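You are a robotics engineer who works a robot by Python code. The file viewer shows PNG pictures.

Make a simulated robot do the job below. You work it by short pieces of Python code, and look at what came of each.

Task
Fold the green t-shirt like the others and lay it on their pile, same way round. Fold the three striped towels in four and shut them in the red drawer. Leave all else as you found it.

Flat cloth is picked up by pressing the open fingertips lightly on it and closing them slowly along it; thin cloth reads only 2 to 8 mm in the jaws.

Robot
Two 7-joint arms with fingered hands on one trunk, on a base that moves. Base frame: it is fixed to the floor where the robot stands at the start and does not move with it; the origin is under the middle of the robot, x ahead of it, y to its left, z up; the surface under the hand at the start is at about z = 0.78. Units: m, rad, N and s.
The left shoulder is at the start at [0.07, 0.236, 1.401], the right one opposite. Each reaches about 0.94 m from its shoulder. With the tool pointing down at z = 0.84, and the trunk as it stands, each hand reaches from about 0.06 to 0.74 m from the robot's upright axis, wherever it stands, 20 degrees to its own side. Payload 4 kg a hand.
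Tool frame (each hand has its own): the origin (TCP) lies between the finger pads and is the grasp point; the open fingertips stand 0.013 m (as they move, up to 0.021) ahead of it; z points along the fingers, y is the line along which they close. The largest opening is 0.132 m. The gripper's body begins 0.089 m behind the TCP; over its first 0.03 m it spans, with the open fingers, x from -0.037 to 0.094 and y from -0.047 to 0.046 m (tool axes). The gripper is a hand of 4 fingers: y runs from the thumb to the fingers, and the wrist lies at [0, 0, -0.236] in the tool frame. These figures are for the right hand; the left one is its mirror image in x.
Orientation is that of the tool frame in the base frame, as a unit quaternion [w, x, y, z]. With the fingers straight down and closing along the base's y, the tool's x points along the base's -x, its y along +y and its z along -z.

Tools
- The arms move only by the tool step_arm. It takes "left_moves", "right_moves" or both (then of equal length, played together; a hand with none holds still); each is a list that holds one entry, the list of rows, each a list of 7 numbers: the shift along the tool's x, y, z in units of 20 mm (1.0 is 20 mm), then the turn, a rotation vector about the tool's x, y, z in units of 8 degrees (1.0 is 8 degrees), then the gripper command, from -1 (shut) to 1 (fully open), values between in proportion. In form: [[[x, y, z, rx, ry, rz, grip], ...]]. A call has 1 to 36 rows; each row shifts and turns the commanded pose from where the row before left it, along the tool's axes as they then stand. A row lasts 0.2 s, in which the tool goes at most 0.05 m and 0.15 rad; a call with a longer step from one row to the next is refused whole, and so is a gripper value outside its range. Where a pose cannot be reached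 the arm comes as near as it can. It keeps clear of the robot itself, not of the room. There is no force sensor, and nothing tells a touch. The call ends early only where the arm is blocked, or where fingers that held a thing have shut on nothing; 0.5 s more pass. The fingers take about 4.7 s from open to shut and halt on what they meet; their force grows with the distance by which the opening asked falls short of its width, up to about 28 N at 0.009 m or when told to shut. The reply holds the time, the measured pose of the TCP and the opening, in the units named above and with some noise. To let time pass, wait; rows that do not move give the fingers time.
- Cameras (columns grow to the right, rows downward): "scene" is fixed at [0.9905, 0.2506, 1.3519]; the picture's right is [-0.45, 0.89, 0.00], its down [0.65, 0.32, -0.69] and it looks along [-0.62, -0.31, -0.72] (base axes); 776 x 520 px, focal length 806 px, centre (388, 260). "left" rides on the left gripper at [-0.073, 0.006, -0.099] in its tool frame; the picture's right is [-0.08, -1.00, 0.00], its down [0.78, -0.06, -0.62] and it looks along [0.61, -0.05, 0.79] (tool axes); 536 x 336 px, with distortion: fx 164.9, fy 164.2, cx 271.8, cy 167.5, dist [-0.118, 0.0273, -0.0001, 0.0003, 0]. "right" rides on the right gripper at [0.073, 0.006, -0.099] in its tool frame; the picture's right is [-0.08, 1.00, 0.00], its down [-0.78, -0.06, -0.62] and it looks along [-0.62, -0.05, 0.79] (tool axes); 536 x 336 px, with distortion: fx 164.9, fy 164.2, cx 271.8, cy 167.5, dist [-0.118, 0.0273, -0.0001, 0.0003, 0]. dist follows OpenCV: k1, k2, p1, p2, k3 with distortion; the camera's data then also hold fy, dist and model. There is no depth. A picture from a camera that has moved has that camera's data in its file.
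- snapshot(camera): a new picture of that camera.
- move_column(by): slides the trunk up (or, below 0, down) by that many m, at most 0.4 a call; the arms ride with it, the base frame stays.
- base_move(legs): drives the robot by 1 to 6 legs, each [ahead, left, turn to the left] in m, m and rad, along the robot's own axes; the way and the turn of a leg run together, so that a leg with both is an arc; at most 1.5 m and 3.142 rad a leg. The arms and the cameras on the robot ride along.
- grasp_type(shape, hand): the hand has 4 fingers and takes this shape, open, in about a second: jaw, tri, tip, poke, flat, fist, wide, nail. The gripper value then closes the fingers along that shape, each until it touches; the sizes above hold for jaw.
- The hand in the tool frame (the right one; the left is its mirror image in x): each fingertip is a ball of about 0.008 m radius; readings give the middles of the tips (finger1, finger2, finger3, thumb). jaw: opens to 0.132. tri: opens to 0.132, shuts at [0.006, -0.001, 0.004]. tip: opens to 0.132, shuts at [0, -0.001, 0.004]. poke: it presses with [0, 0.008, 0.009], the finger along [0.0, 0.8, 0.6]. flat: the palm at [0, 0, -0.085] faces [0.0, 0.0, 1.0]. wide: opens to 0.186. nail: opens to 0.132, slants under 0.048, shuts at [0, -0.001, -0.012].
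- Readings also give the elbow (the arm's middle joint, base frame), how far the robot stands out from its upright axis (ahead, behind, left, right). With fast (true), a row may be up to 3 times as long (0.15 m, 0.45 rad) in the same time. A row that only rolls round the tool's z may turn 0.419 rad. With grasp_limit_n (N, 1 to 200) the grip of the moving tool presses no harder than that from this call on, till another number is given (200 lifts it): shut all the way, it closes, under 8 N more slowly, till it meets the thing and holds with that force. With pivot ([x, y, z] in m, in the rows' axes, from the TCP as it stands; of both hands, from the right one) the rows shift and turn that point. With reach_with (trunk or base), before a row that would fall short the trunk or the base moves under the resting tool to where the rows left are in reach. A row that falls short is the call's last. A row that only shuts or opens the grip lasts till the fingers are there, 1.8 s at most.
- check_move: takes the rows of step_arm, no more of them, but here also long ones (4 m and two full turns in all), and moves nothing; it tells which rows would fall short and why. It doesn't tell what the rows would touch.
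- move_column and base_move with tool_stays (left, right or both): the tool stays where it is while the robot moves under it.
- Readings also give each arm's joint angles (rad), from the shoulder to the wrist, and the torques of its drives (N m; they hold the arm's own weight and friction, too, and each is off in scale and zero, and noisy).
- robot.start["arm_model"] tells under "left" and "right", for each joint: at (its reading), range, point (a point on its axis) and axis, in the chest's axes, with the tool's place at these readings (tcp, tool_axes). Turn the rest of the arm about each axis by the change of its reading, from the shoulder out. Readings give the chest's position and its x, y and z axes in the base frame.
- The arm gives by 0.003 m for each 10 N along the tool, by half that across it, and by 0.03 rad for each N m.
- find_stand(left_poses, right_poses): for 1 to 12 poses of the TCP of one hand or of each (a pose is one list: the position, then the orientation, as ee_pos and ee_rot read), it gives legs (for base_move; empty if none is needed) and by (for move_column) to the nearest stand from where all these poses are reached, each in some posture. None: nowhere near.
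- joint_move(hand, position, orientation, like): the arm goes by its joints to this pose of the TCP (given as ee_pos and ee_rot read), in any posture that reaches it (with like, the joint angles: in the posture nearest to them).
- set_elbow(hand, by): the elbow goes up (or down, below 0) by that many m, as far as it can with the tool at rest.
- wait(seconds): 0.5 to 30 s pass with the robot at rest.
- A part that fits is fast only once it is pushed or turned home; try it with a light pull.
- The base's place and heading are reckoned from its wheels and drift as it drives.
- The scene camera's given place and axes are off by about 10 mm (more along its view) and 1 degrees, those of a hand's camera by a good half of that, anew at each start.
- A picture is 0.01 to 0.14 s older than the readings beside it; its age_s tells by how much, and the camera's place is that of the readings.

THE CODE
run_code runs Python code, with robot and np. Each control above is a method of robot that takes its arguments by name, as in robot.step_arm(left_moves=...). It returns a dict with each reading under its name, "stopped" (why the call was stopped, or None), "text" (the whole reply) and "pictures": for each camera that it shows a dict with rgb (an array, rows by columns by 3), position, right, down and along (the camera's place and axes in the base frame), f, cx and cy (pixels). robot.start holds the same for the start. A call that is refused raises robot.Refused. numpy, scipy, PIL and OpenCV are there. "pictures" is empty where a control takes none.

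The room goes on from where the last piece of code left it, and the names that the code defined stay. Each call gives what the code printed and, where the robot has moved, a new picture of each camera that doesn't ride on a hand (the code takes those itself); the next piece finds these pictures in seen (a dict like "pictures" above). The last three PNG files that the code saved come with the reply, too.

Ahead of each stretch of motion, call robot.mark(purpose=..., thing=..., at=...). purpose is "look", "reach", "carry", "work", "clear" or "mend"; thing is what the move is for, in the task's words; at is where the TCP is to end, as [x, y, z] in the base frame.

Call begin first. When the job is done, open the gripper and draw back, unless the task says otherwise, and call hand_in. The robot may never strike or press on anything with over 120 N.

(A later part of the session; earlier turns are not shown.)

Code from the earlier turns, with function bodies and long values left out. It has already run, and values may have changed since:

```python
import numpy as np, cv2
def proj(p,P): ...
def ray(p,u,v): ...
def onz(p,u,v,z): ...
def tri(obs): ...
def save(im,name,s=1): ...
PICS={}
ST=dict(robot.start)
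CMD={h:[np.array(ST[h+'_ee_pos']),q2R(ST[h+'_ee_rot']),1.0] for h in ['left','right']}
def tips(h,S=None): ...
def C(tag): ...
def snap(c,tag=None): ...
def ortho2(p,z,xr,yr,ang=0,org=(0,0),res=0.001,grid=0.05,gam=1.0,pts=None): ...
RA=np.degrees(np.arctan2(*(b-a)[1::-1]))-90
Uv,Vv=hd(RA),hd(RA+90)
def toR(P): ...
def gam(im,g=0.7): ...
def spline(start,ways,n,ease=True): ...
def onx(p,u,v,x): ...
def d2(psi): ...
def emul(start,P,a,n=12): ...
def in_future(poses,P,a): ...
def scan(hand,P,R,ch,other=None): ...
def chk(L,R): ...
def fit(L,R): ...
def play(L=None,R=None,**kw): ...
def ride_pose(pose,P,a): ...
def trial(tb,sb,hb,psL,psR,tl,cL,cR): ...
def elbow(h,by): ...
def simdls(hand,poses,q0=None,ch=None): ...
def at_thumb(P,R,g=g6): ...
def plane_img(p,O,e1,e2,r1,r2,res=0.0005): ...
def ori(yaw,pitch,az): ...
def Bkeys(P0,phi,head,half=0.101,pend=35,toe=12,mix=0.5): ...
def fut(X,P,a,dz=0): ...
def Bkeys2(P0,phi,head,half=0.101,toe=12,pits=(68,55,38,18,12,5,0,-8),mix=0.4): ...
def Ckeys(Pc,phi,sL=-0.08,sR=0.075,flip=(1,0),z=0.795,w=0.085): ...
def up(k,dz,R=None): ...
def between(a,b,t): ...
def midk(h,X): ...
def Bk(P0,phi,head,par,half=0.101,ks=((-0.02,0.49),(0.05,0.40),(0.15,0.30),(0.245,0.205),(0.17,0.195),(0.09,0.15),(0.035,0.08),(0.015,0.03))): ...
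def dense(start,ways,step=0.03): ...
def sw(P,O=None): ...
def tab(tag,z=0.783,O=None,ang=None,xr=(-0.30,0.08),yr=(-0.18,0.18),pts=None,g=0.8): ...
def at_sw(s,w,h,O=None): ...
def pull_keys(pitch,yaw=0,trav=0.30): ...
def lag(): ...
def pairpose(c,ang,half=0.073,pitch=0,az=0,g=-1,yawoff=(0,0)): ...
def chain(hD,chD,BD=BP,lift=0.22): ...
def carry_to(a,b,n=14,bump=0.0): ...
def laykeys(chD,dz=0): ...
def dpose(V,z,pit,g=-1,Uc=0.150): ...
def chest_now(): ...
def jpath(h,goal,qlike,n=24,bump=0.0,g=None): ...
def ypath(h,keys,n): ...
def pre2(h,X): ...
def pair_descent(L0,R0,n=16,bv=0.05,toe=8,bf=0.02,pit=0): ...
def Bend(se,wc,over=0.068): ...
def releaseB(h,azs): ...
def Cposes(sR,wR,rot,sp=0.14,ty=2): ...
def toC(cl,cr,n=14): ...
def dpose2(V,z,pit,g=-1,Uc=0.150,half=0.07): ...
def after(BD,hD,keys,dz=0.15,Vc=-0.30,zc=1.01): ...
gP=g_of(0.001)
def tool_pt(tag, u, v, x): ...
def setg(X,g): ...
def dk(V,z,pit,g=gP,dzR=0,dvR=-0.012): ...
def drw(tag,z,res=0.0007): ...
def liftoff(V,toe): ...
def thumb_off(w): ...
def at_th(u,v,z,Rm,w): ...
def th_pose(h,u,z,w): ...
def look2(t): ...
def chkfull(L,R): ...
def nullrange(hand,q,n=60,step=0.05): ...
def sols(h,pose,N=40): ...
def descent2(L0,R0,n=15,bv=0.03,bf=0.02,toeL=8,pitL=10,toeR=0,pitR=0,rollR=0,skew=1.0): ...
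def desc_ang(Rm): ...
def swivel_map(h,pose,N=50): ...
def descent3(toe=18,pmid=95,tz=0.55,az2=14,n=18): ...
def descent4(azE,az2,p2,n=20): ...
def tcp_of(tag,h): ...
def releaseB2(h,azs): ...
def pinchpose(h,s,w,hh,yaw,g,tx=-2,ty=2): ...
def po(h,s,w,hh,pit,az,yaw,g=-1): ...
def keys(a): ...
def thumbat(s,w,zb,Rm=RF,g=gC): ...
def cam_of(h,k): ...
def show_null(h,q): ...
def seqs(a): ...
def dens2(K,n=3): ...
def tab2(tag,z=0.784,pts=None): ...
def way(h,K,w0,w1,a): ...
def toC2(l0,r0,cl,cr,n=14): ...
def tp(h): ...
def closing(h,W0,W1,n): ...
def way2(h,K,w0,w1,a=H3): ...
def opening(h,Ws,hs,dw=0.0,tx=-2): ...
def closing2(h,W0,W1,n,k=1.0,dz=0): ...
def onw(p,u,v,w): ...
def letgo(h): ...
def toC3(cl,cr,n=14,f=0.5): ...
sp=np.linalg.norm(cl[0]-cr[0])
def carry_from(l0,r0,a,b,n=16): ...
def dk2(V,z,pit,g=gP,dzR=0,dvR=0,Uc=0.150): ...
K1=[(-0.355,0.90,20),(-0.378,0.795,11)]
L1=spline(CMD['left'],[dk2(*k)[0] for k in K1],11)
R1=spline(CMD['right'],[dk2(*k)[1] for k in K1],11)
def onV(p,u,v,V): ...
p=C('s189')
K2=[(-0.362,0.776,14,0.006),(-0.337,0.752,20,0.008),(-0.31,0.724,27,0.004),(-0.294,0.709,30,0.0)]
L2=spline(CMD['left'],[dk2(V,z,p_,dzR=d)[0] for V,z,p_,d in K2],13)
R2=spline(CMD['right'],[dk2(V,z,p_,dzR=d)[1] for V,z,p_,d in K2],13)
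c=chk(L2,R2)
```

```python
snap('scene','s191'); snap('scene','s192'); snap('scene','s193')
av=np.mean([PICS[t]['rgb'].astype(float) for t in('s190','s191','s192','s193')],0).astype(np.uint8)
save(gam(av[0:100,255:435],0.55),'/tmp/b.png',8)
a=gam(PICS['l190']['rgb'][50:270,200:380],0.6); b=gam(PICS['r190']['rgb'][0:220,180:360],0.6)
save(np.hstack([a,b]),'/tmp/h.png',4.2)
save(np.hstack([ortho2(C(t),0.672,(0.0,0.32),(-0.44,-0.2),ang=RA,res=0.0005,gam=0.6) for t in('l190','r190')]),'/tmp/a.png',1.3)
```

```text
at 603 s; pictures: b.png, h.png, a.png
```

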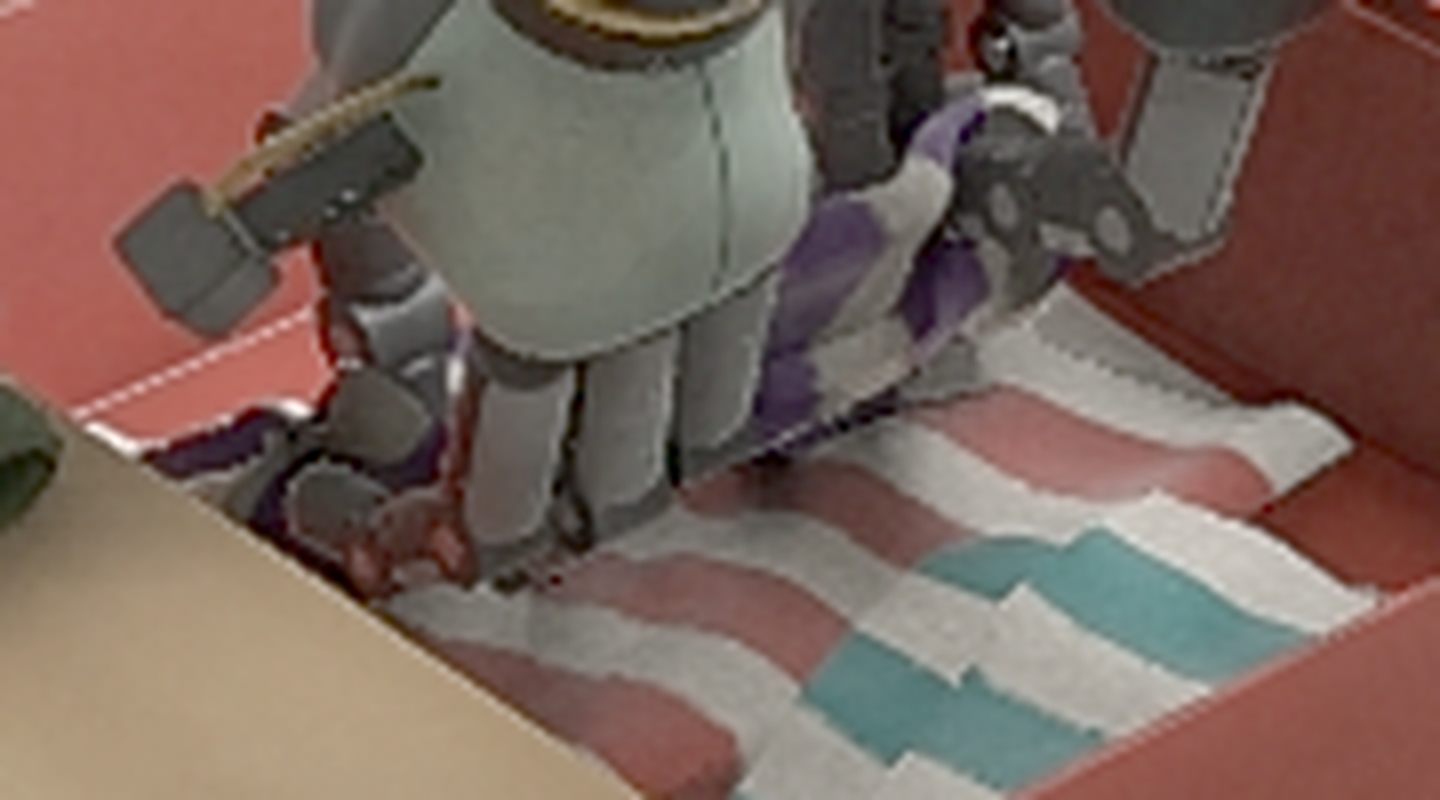

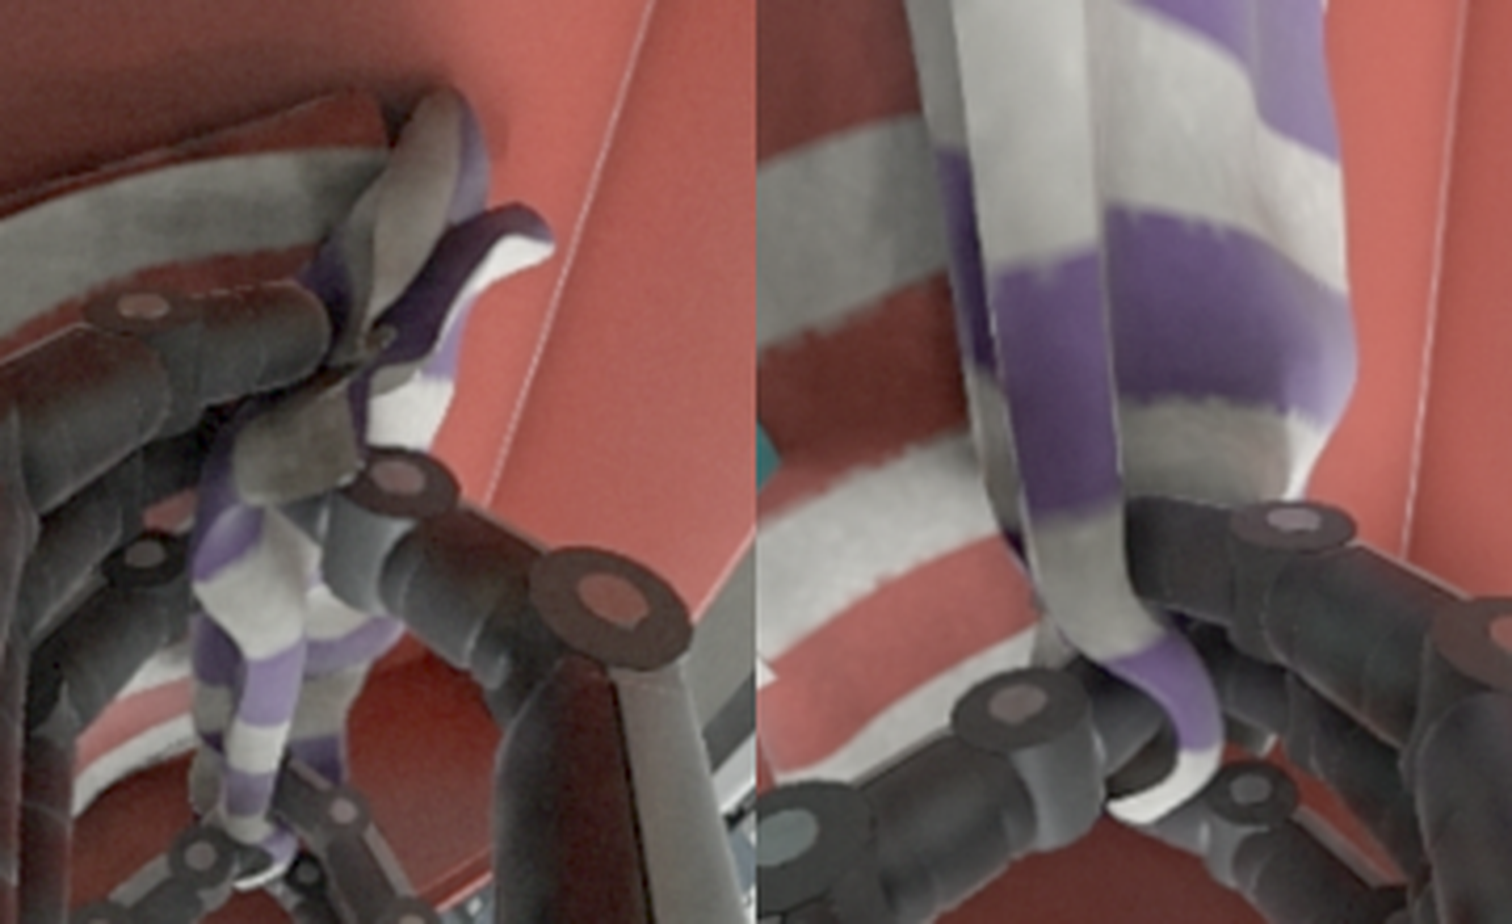

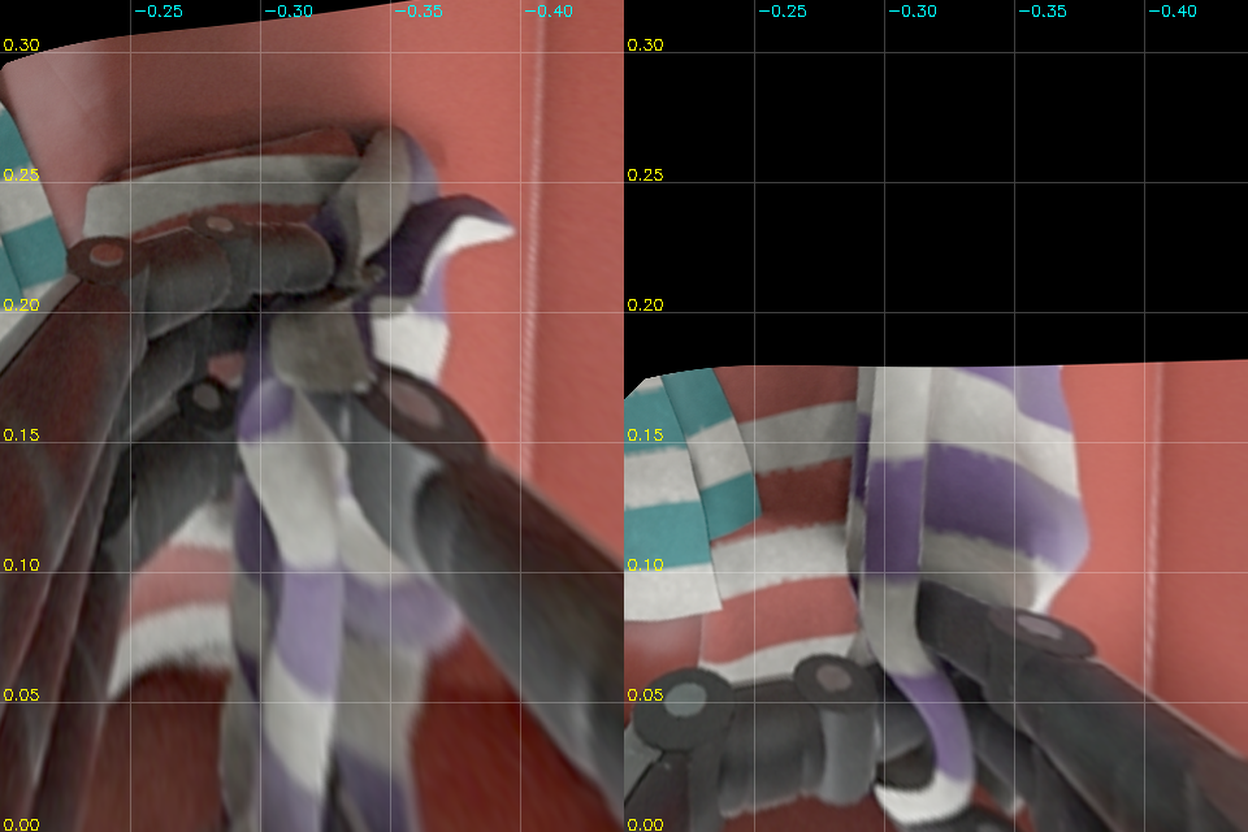

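```python
p=C('s190')
for nm,(u,v) in {'edge a':(255+770/8,445/8),'edge b':(255+900/8,372/8),'edge c':(255+1050/8,290/8),'teal corner':(255+915/8,568/8),'red hem corner':(255+1350/8,440/8)}.items():
    print(nm,[toR(onz(p,u,v,z)) for z in(0.66,0.675,0.69)])
print('teal corner in right cam',toR(onz(C('r190'),(1045-777)/1.45,160/1.45,0.678)))
for h in('left','right'):
    print(h,[np.round(proj(p,t)[0],1) for t in tips(h)])
rows=[]
for t in ('m6','m7','m8','ti','tj','tk','tl'):
    if t+'s' in PICS:
        print(t,toR(tcp_of(t+'r','right')))
save(np.vstack([np.hstack([gam(PICS[t+'s']['rgb'][0:130,240:500],0.6) for t in T]) for T in (('m6','m7'),('m8','tj'),('tk','tl'))]),'/tmp/a.png',2.8)
```

```text
edge a [array([ 0.128, -0.3  ,  0.66 ]), array([ 0.143, -0.281,  0.675]), array([ 0.159, -0.262,  0.69 ])]
edge b [array([ 0.09 , -0.303,  0.66 ]), array([ 0.107, -0.284,  0.675]), array([ 0.123, -0.265,  0.69 ])]
edge c [array([ 0.047, -0.307,  0.66 ]), array([ 0.064, -0.287,  0.675]), array([ 0.081, -0.268,  0.69 ])]
teal corner [array([ 0.135, -0.247,  0.66 ]), array([ 0.151, -0.229,  0.675]), array([ 0.166, -0.211,  0.69 ])]
red hem corner [array([ 0.04 , -0.223,  0.66 ]), array([ 0.058, -0.206,  0.675]), array([ 0.075, -0.189,  0.69 ])]
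teal corner in right cam [ 0.123 -0.252  0.678]
left [array([293.7,  57.4]), array([310.6,  59.2]), array([319.6,  48. ]), array([303.3,  47.2])]
right [array([361.9,  22.4]), array([368.5,  14.5]), array([386.5,  15.9]), array([376.2,  20.5])]
m6 [ 0.073 -0.362  0.8  ]
m7 [ 0.077 -0.279  0.692]
m8 [ 0.076 -0.253  0.828]
ti [0.694 0.05  0.925]
tj [ 0.076 -0.331  1.011]
tk [ 0.085 -0.203  0.694]
tl [ 0.083 -0.233  0.845]
at 603 s; pictures: a.png
```

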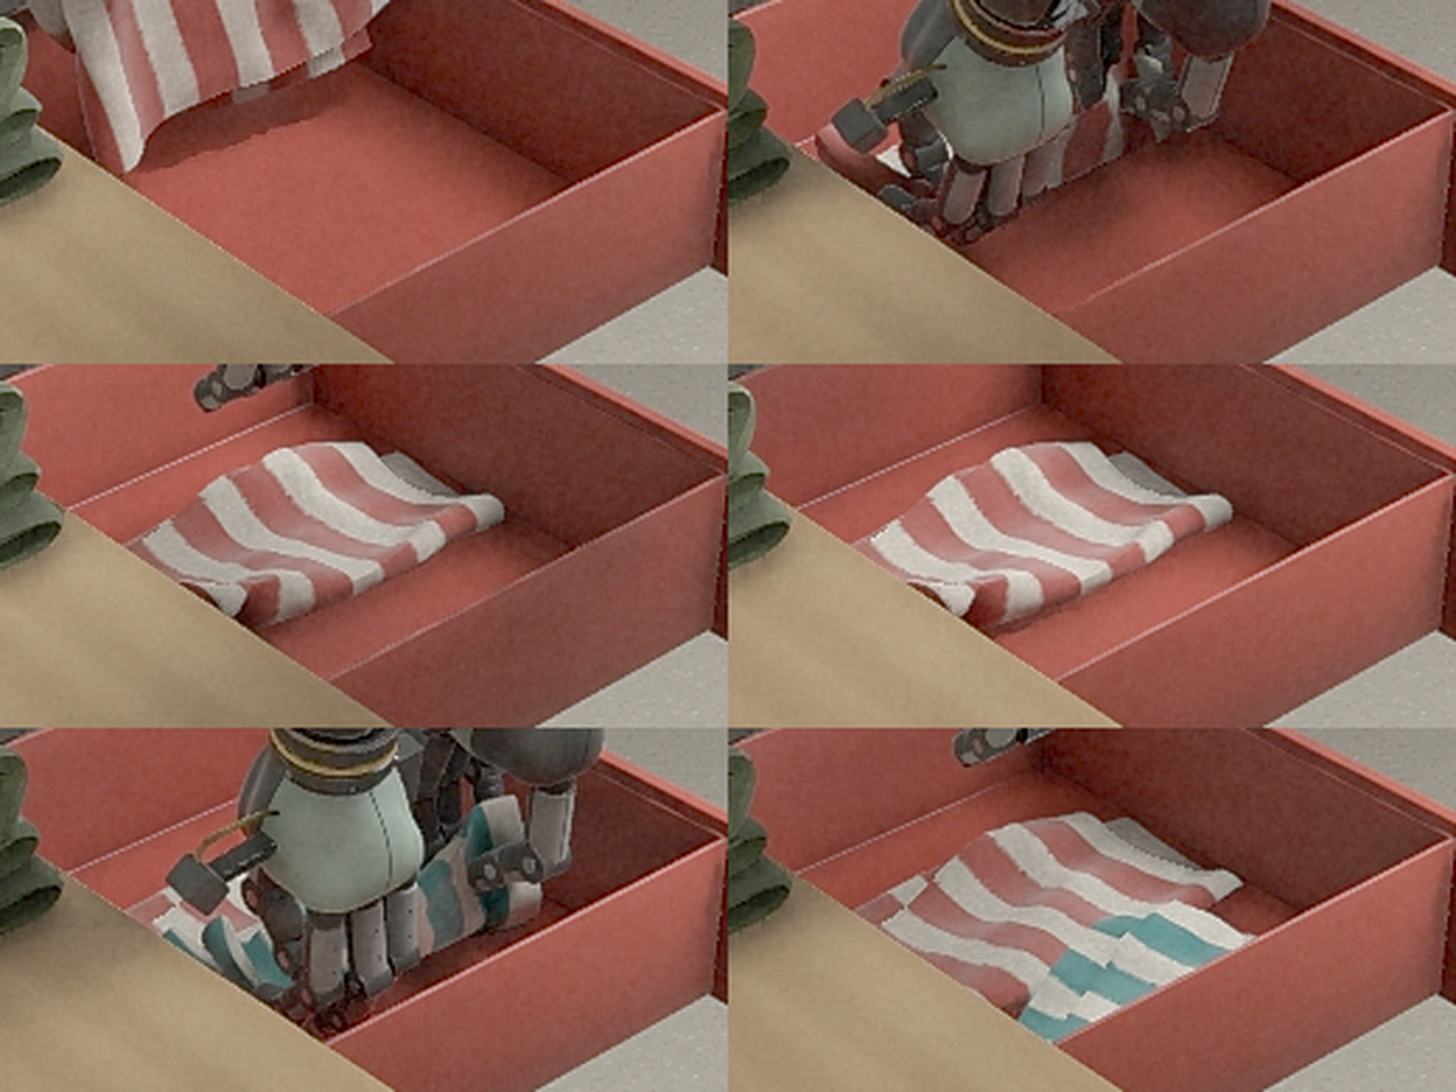

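```python
K=[(-0.305,0.726,26),(-0.32,0.745,21)]
L2=spline(CMD['left'],[dk2(*k)[0] for k in K],5); R2=spline(CMD['right'],[dk2(*k)[1] for k in K],5)
c=chk(L2,R2); print(c); assert not c
robot.mark(purpose='mend',thing='purple striped towel',at=[float(v) for v in R2[-1][0]])
play(L2,R2)
for t in('s194','s195','s196'): snap('scene',t)
snap('left','l194'); snap('right','r194')
av=np.mean([PICS[t]['rgb'].astype(float) for t in('s194','s195','s196')],0).astype(np.uint8)
save(gam(av[0:100,255:435],0.55),'/tmp/b.png',8)
a=gam(PICS['l194']['rgb'][30:270,170:380],0.6); b=gam(PICS['r194']['rgb'][0:240,150:360],0.6)
save(np.hstack([a,b]),'/tmp/h.png',3.6)
```

```text
[]
left [ 0.09   -0.3779  0.7455] err mm [-0.5  0.8  0.5] rot err deg [ 0.2  0.1 -0.2] w 0.004 q [ 1.14  0.21 -2.04  1.49 -0.72 -0.67 -0.63]
right [-0.0364 -0.3268  0.7457] err mm [ 2.7 -0.9  0.7] rot err deg [-0.  -0.2  0.2] w 0.0027 q [-0.1   0.27 -0.58  1.75  0.25 -1.24  0.6 ]
at 605 s; pictures: scene, b.png, h.png
```

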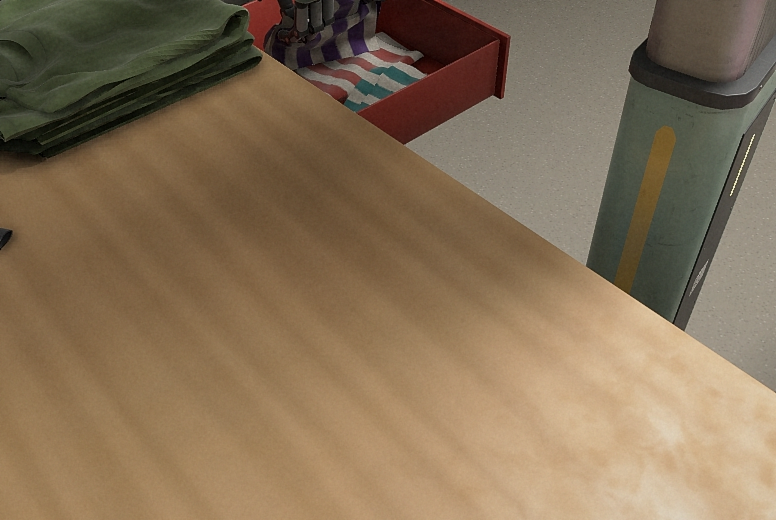

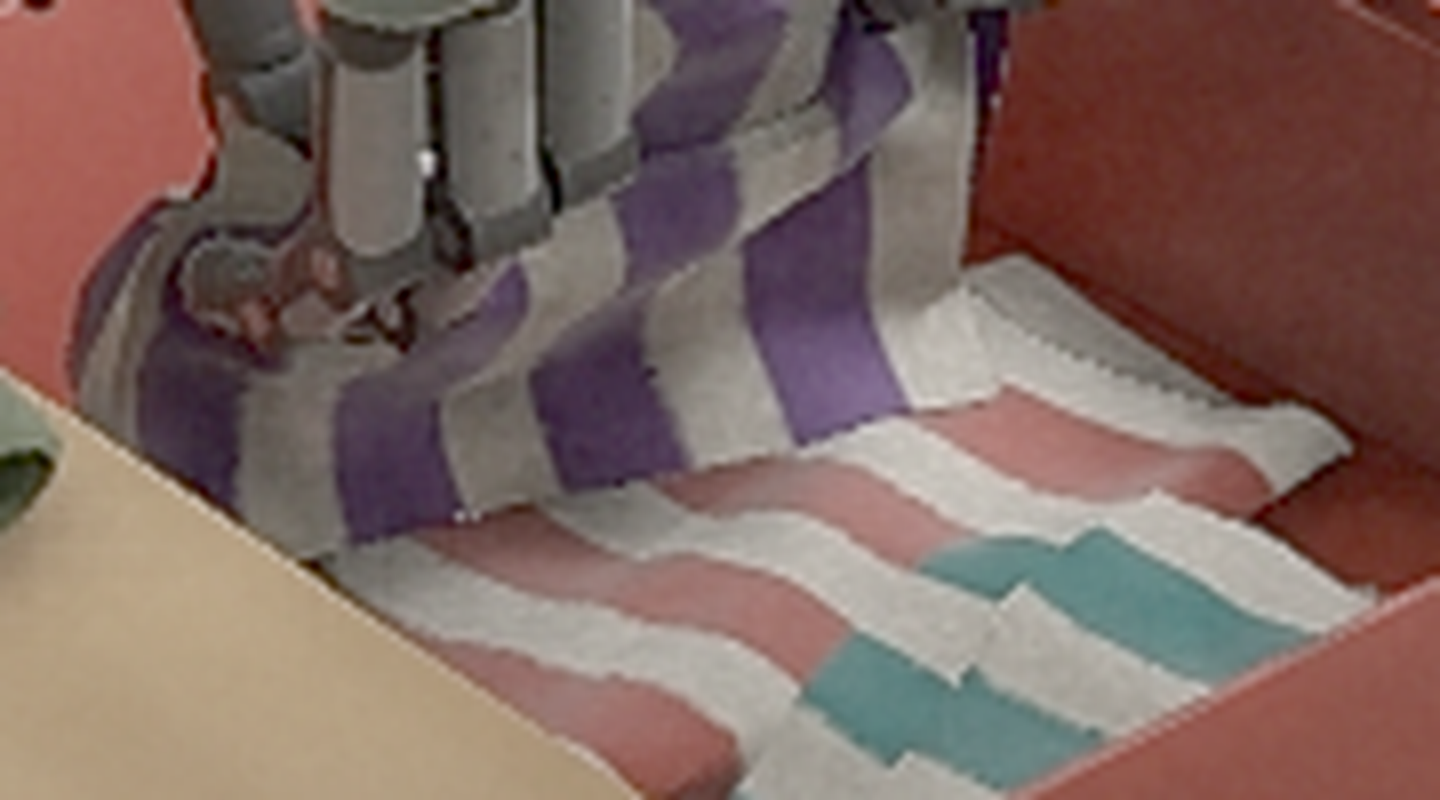

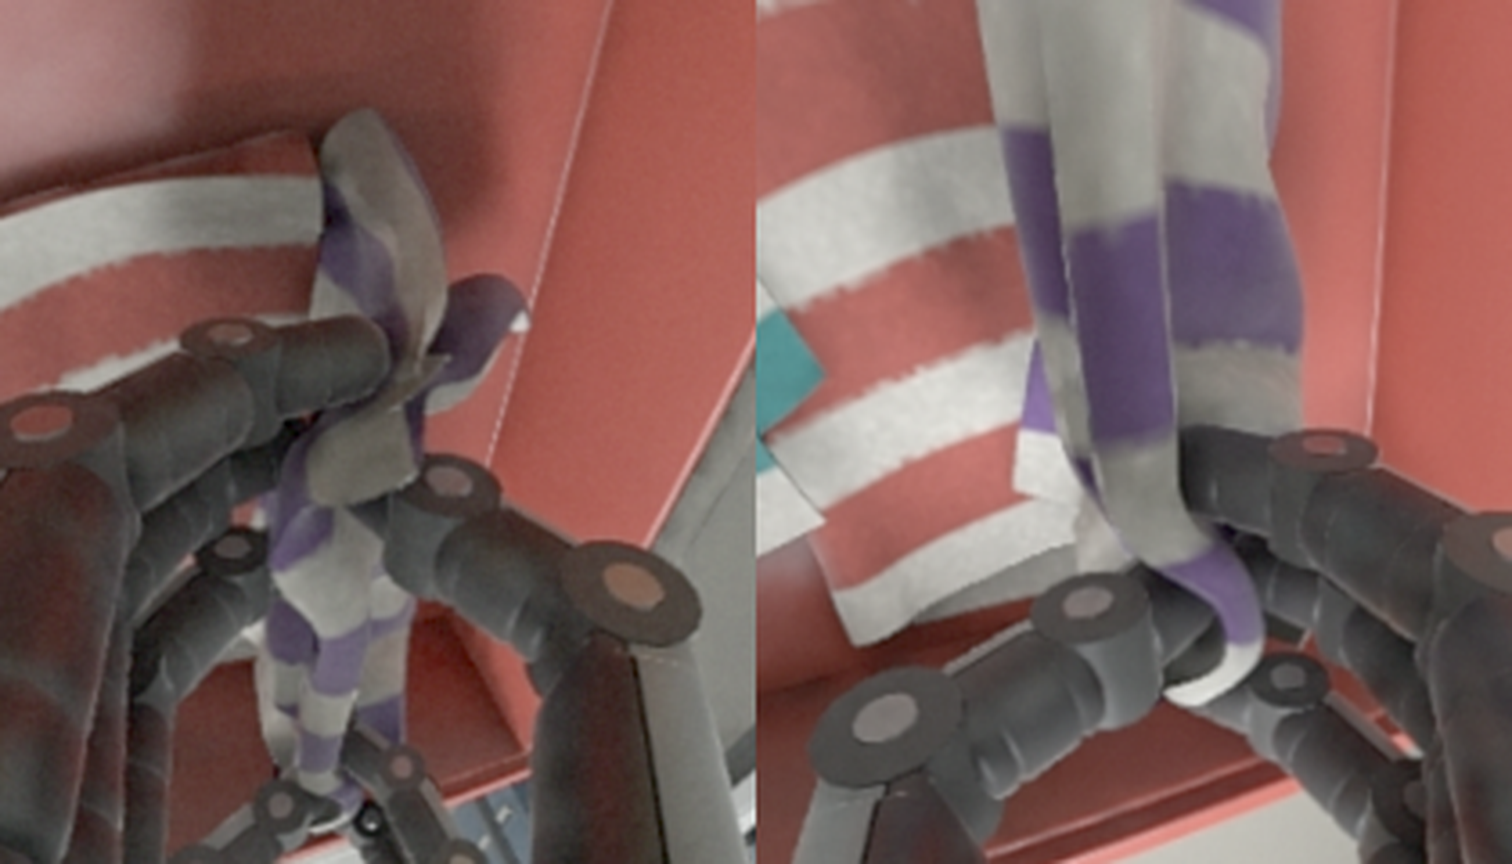

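```python
Ka=[(-0.345,0.778,24),(-0.376,0.783,27),(-0.379,0.768,28)]; Kb=[(-0.36,0.761,28),(-0.312,0.755,28)]
La=spline(CMD['left'],[dk2(*k)[0] for k in Ka],8); Ra=spline(CMD['right'],[dk2(*k)[1] for k in Ka],8)
Lb=spline(La[-1],[dk2(*k)[0] for k in Kb],8); Rb=spline(Ra[-1],[dk2(*k)[1] for k in Kb],8)
c=chk(La+Lb,Ra+Rb); print(c); assert not c
robot.mark(purpose='mend',thing='purple striped towel',at=[float(v) for v in Rb[-1][0]])
play(La+Lb,Ra+Rb)
def look_drawer(n):
    for t in 'abc': snap('scene',f's{n}{t}')
    snap('left',f'l{n}'); snap('right',f'r{n}')
    av=np.mean([PICS[f's{n}{t}']['rgb'].astype(float) for t in 'abc'],0).astype(np.uint8)
    save(gam(av[0:100,255:435],0.55),'/tmp/b.png',8)
    a=gam(PICS[f'l{n}']['rgb'][30:270,170:380],0.6); b=gam(PICS[f'r{n}']['rgb'][0:240,150:360],0.6)
    save(np.hstack([a,b]),'/tmp/h.png',3.6)
look_drawer(197)
```

```text
[]
left [ 0.0926 -0.3703  0.7547] err mm [-1.   1.  -0.3] rot err deg [ 0.4 -0.  -0.2] w 0.004 q [ 1.13  0.25 -2.09  1.6  -0.6  -0.84 -0.66]
right [-0.0343 -0.3195  0.7559] err mm [ 1.8 -1.   0.9] rot err deg [ 0.1 -0.2  0.1] w 0.0027 q [-0.06  0.4  -0.81  1.81  0.47 -1.16  0.64]
at 609 s; pictures: scene, b.png, h.png
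```

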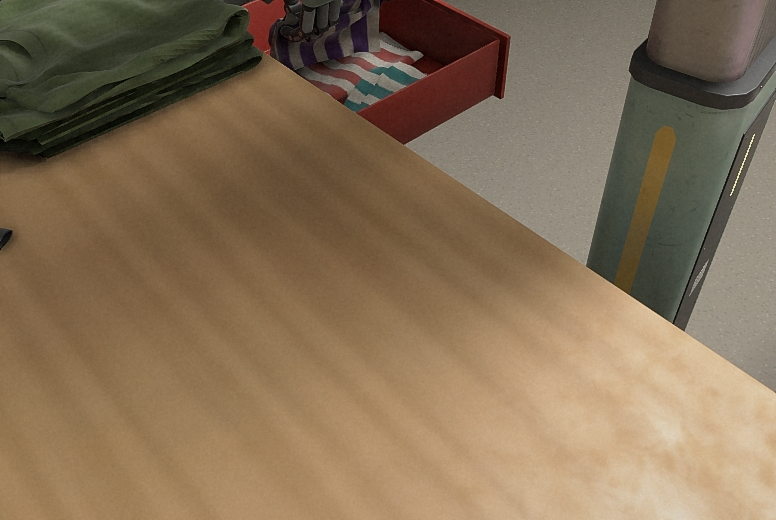

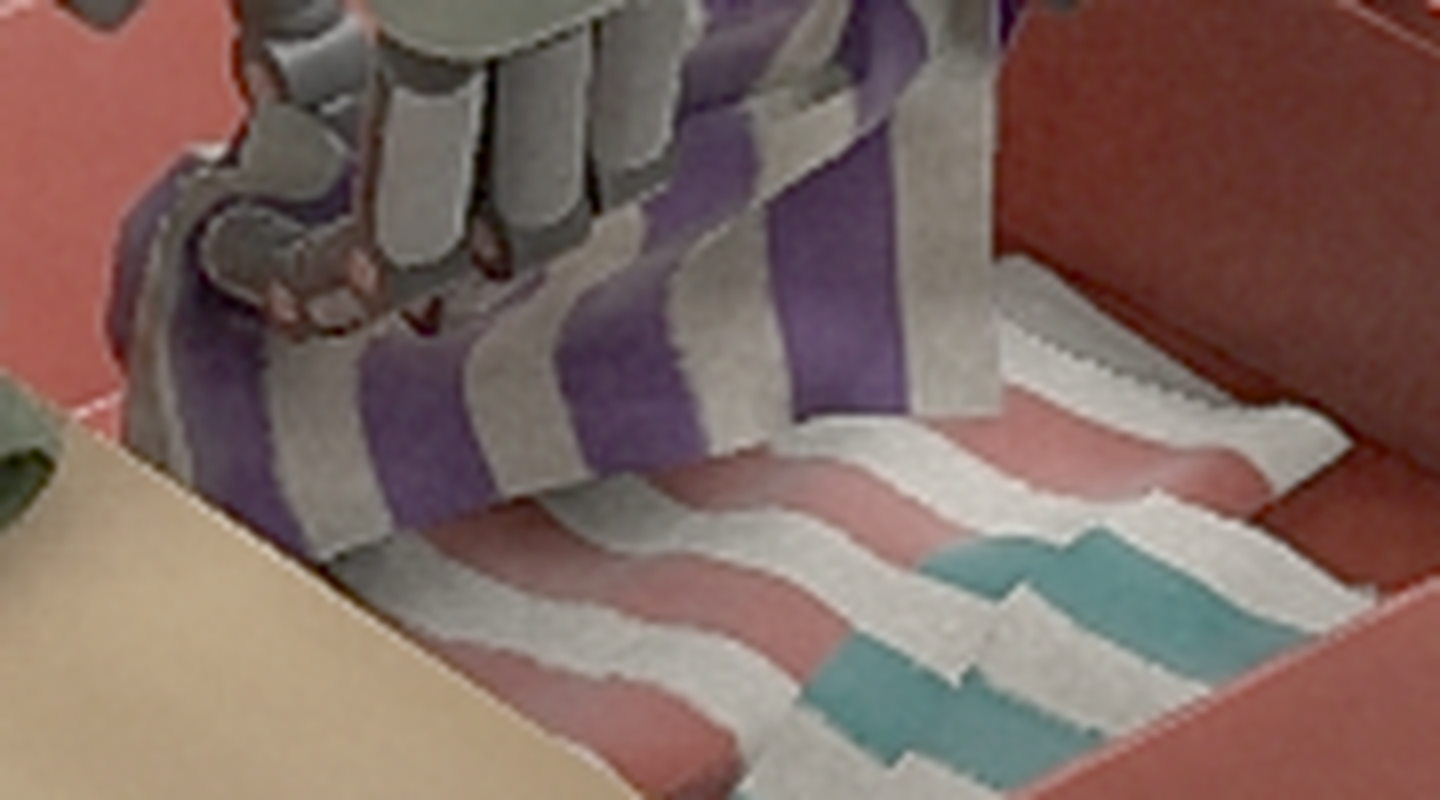

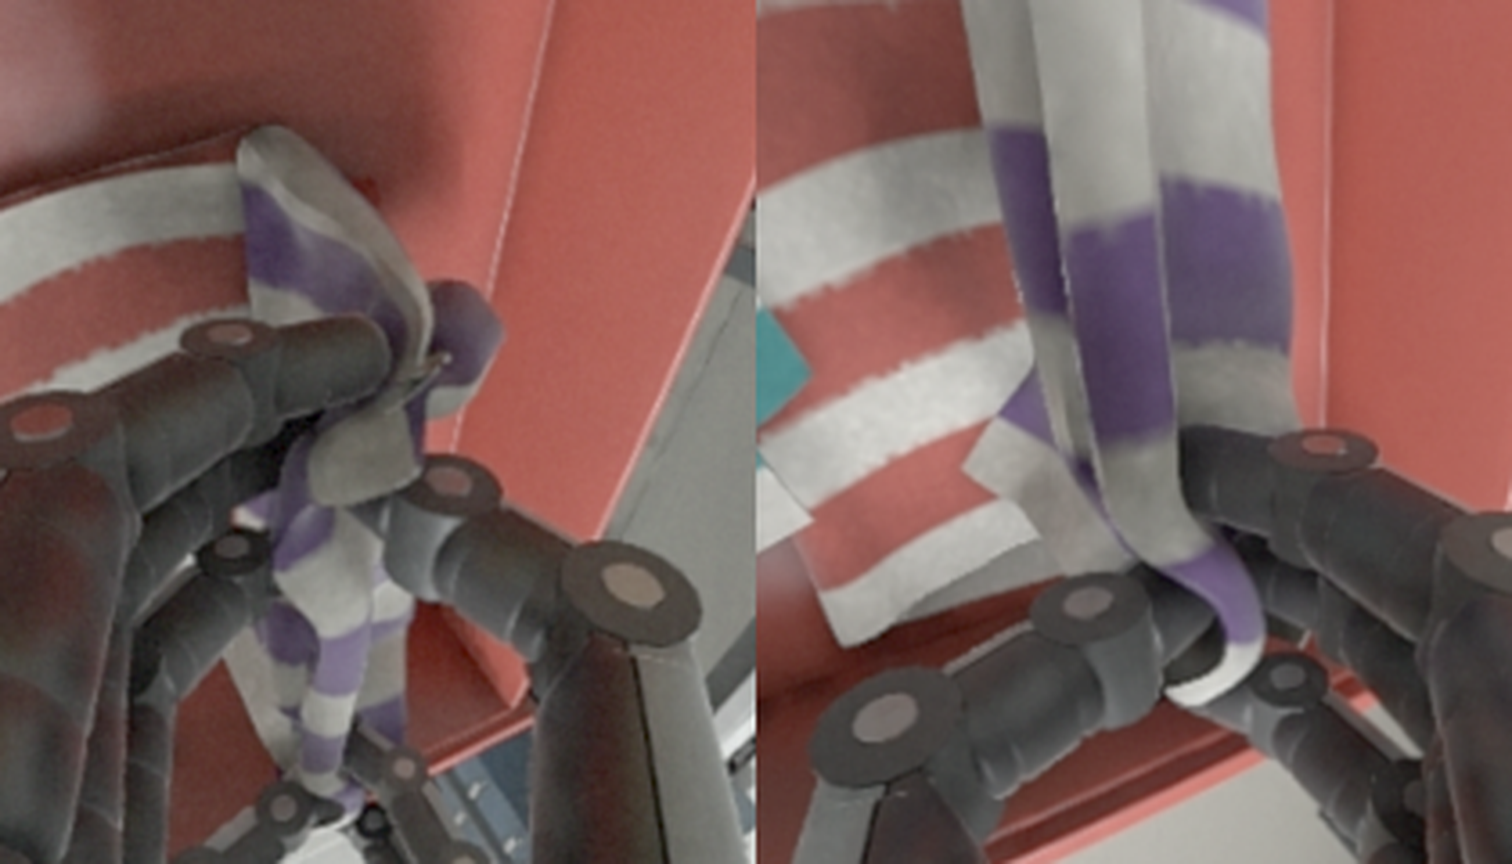

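```python
Ka=[(-0.35,0.756,27),(-0.381,0.750,26),(-0.384,0.738,26)]; Kb=[(-0.365,0.734,27),(-0.312,0.732,28)]
La=spline(CMD['left'],[dk2(*k)[0] for k in Ka],8); Ra=spline(CMD['right'],[dk2(*k)[1] for k in Ka],8)
Lb=spline(La[-1],[dk2(*k)[0] for k in Kb],9); Rb=spline(Ra[-1],[dk2(*k)[1] for k in Kb],9)
c=chk(La+Lb,Ra+Rb); print(c); assert not c
play(La+Lb,Ra+Rb)
look_drawer(198)
```

```text
[]
left [ 0.0925 -0.3701  0.7316] err mm [-1.1  1.2 -0.4] rot err deg [ 0.2  0.  -0.2] w 0.004 q [ 1.1   0.22 -2.12  1.53 -0.52 -0.82 -0.7 ]
right [-0.0336 -0.3199  0.7332] err mm [ 2.5 -1.4  1.2] rot err deg [ 0.  -0.2  0. ] w 0.0027 q [-0.08  0.36 -0.78  1.73  0.46 -1.09  0.61]
at 614 s; pictures: scene, b.png, h.png
```

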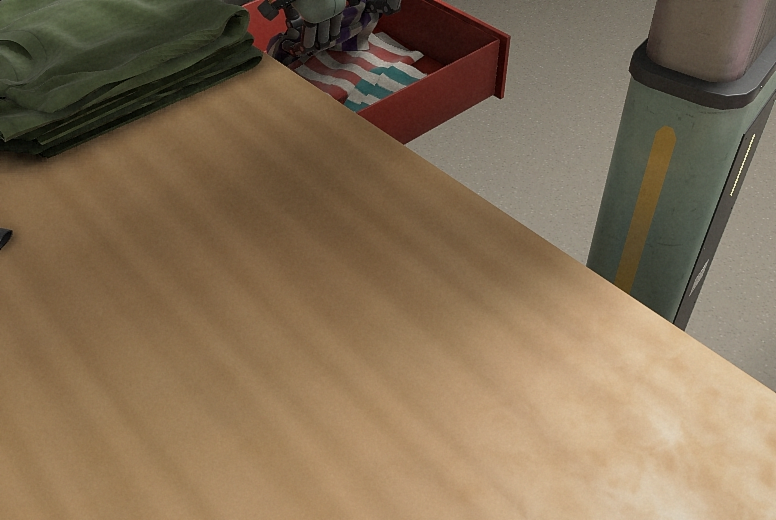

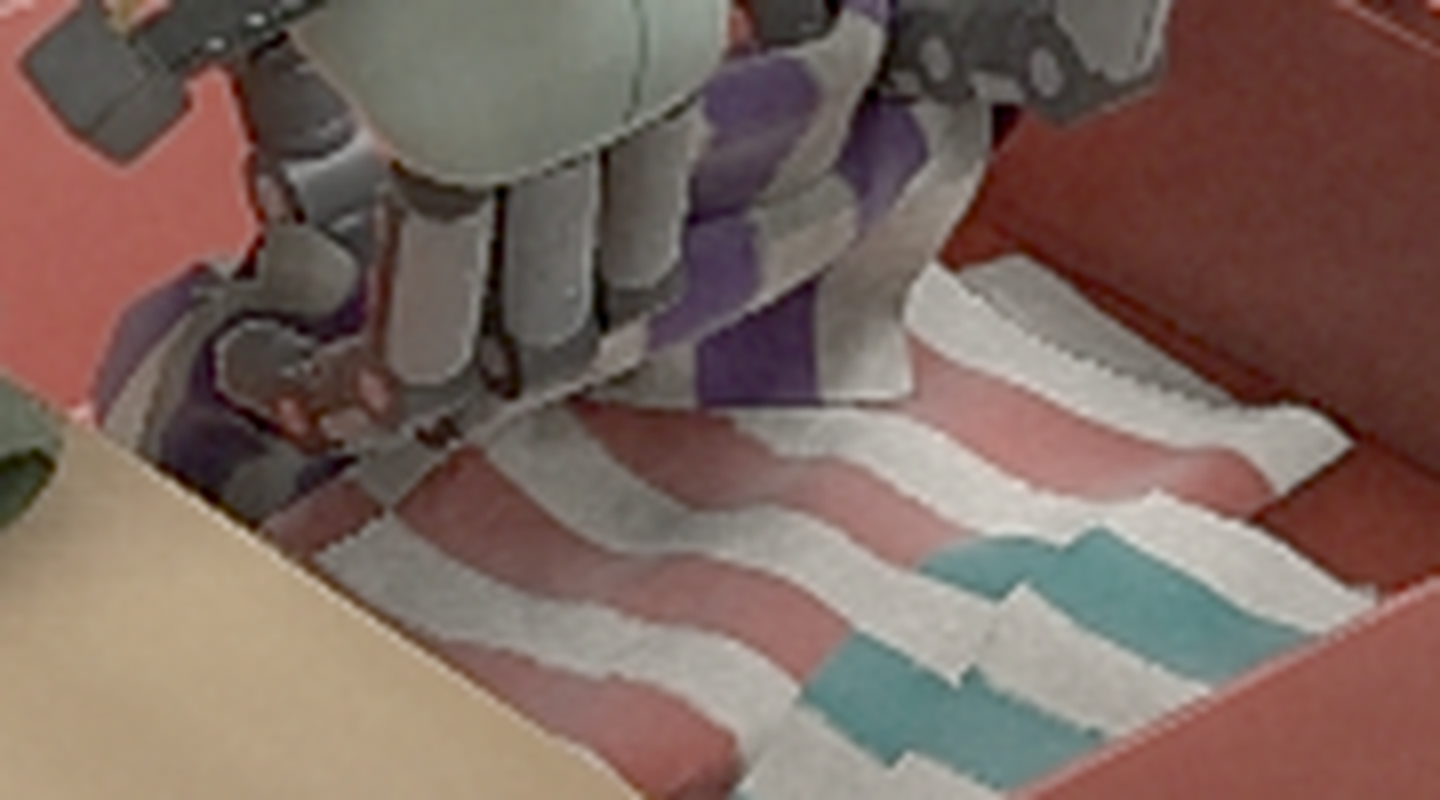

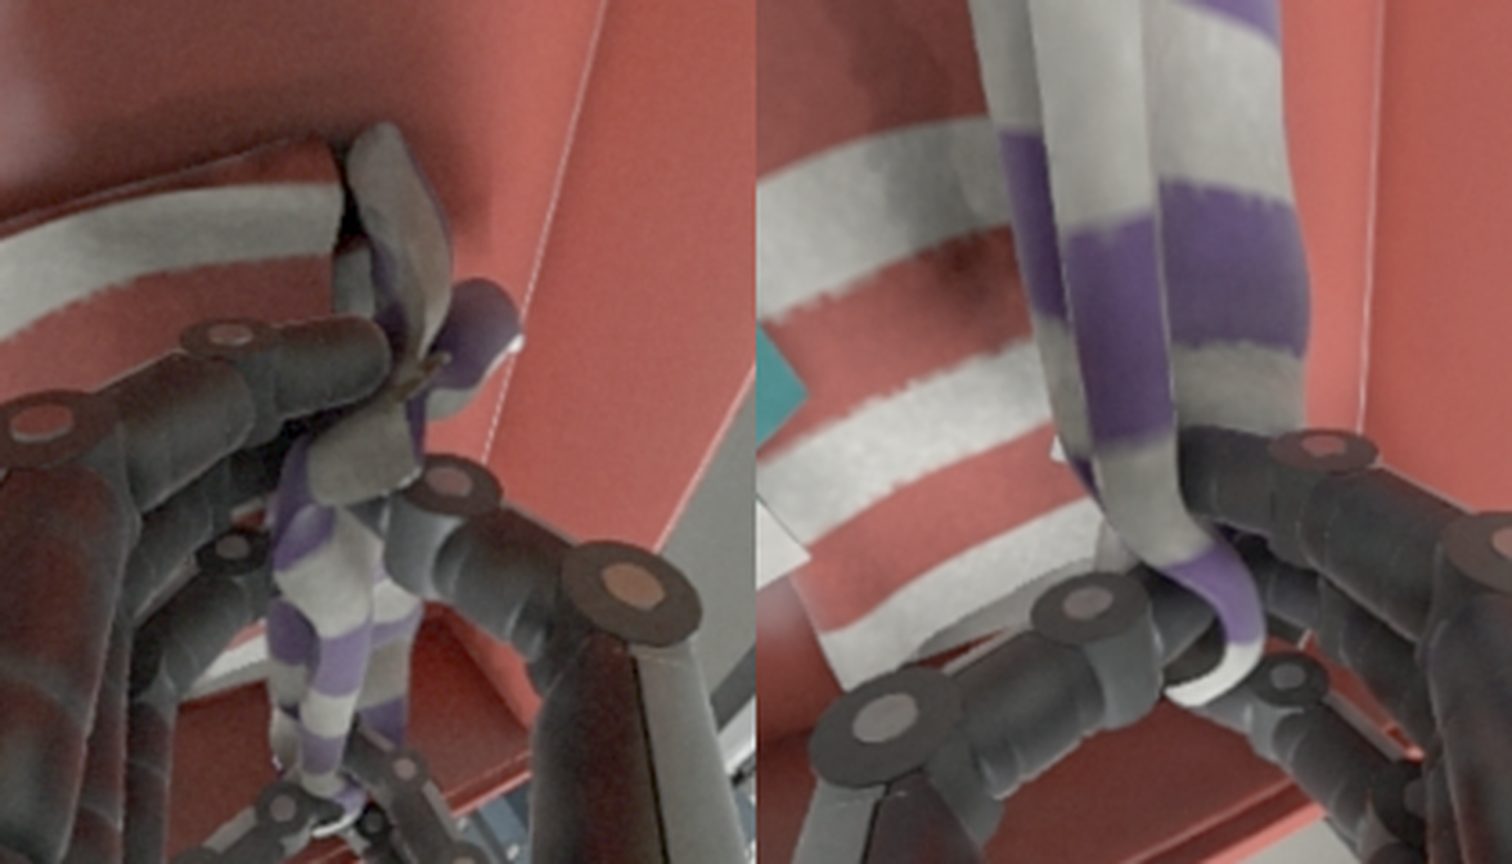

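```python
Lb=spline(CMD['left'],[dk2(-0.272,0.728,29)[0]],6); Rb=spline(CMD['right'],[dk2(-0.268,0.731,29)[1]],6)
c=chk(Lb,Rb); print(c); assert not c
robot.mark(purpose='carry',thing='purple striped towel',at=[float(v) for v in dk2(-0.255,0.708,30)[1][0]])
play(Lb,Rb)
look_drawer(199)
```

```text
[]
left [ 0.1072 -0.3334  0.7278] err mm [-1.5  0.8 -0.2] rot err deg [ 0.3  0.2 -0.1] w 0.004 q [ 1.09  0.24 -2.19  1.63 -0.46 -0.92 -0.68]
right [-0.0175 -0.279   0.7322] err mm [ 2.  -1.3  1.2] rot err deg [-0.  -0.   0.1] w 0.0027 q [-0.09  0.42 -0.95  1.79  0.67 -1.08  0.58]
at 616 s; pictures: scene, b.png, h.png
```

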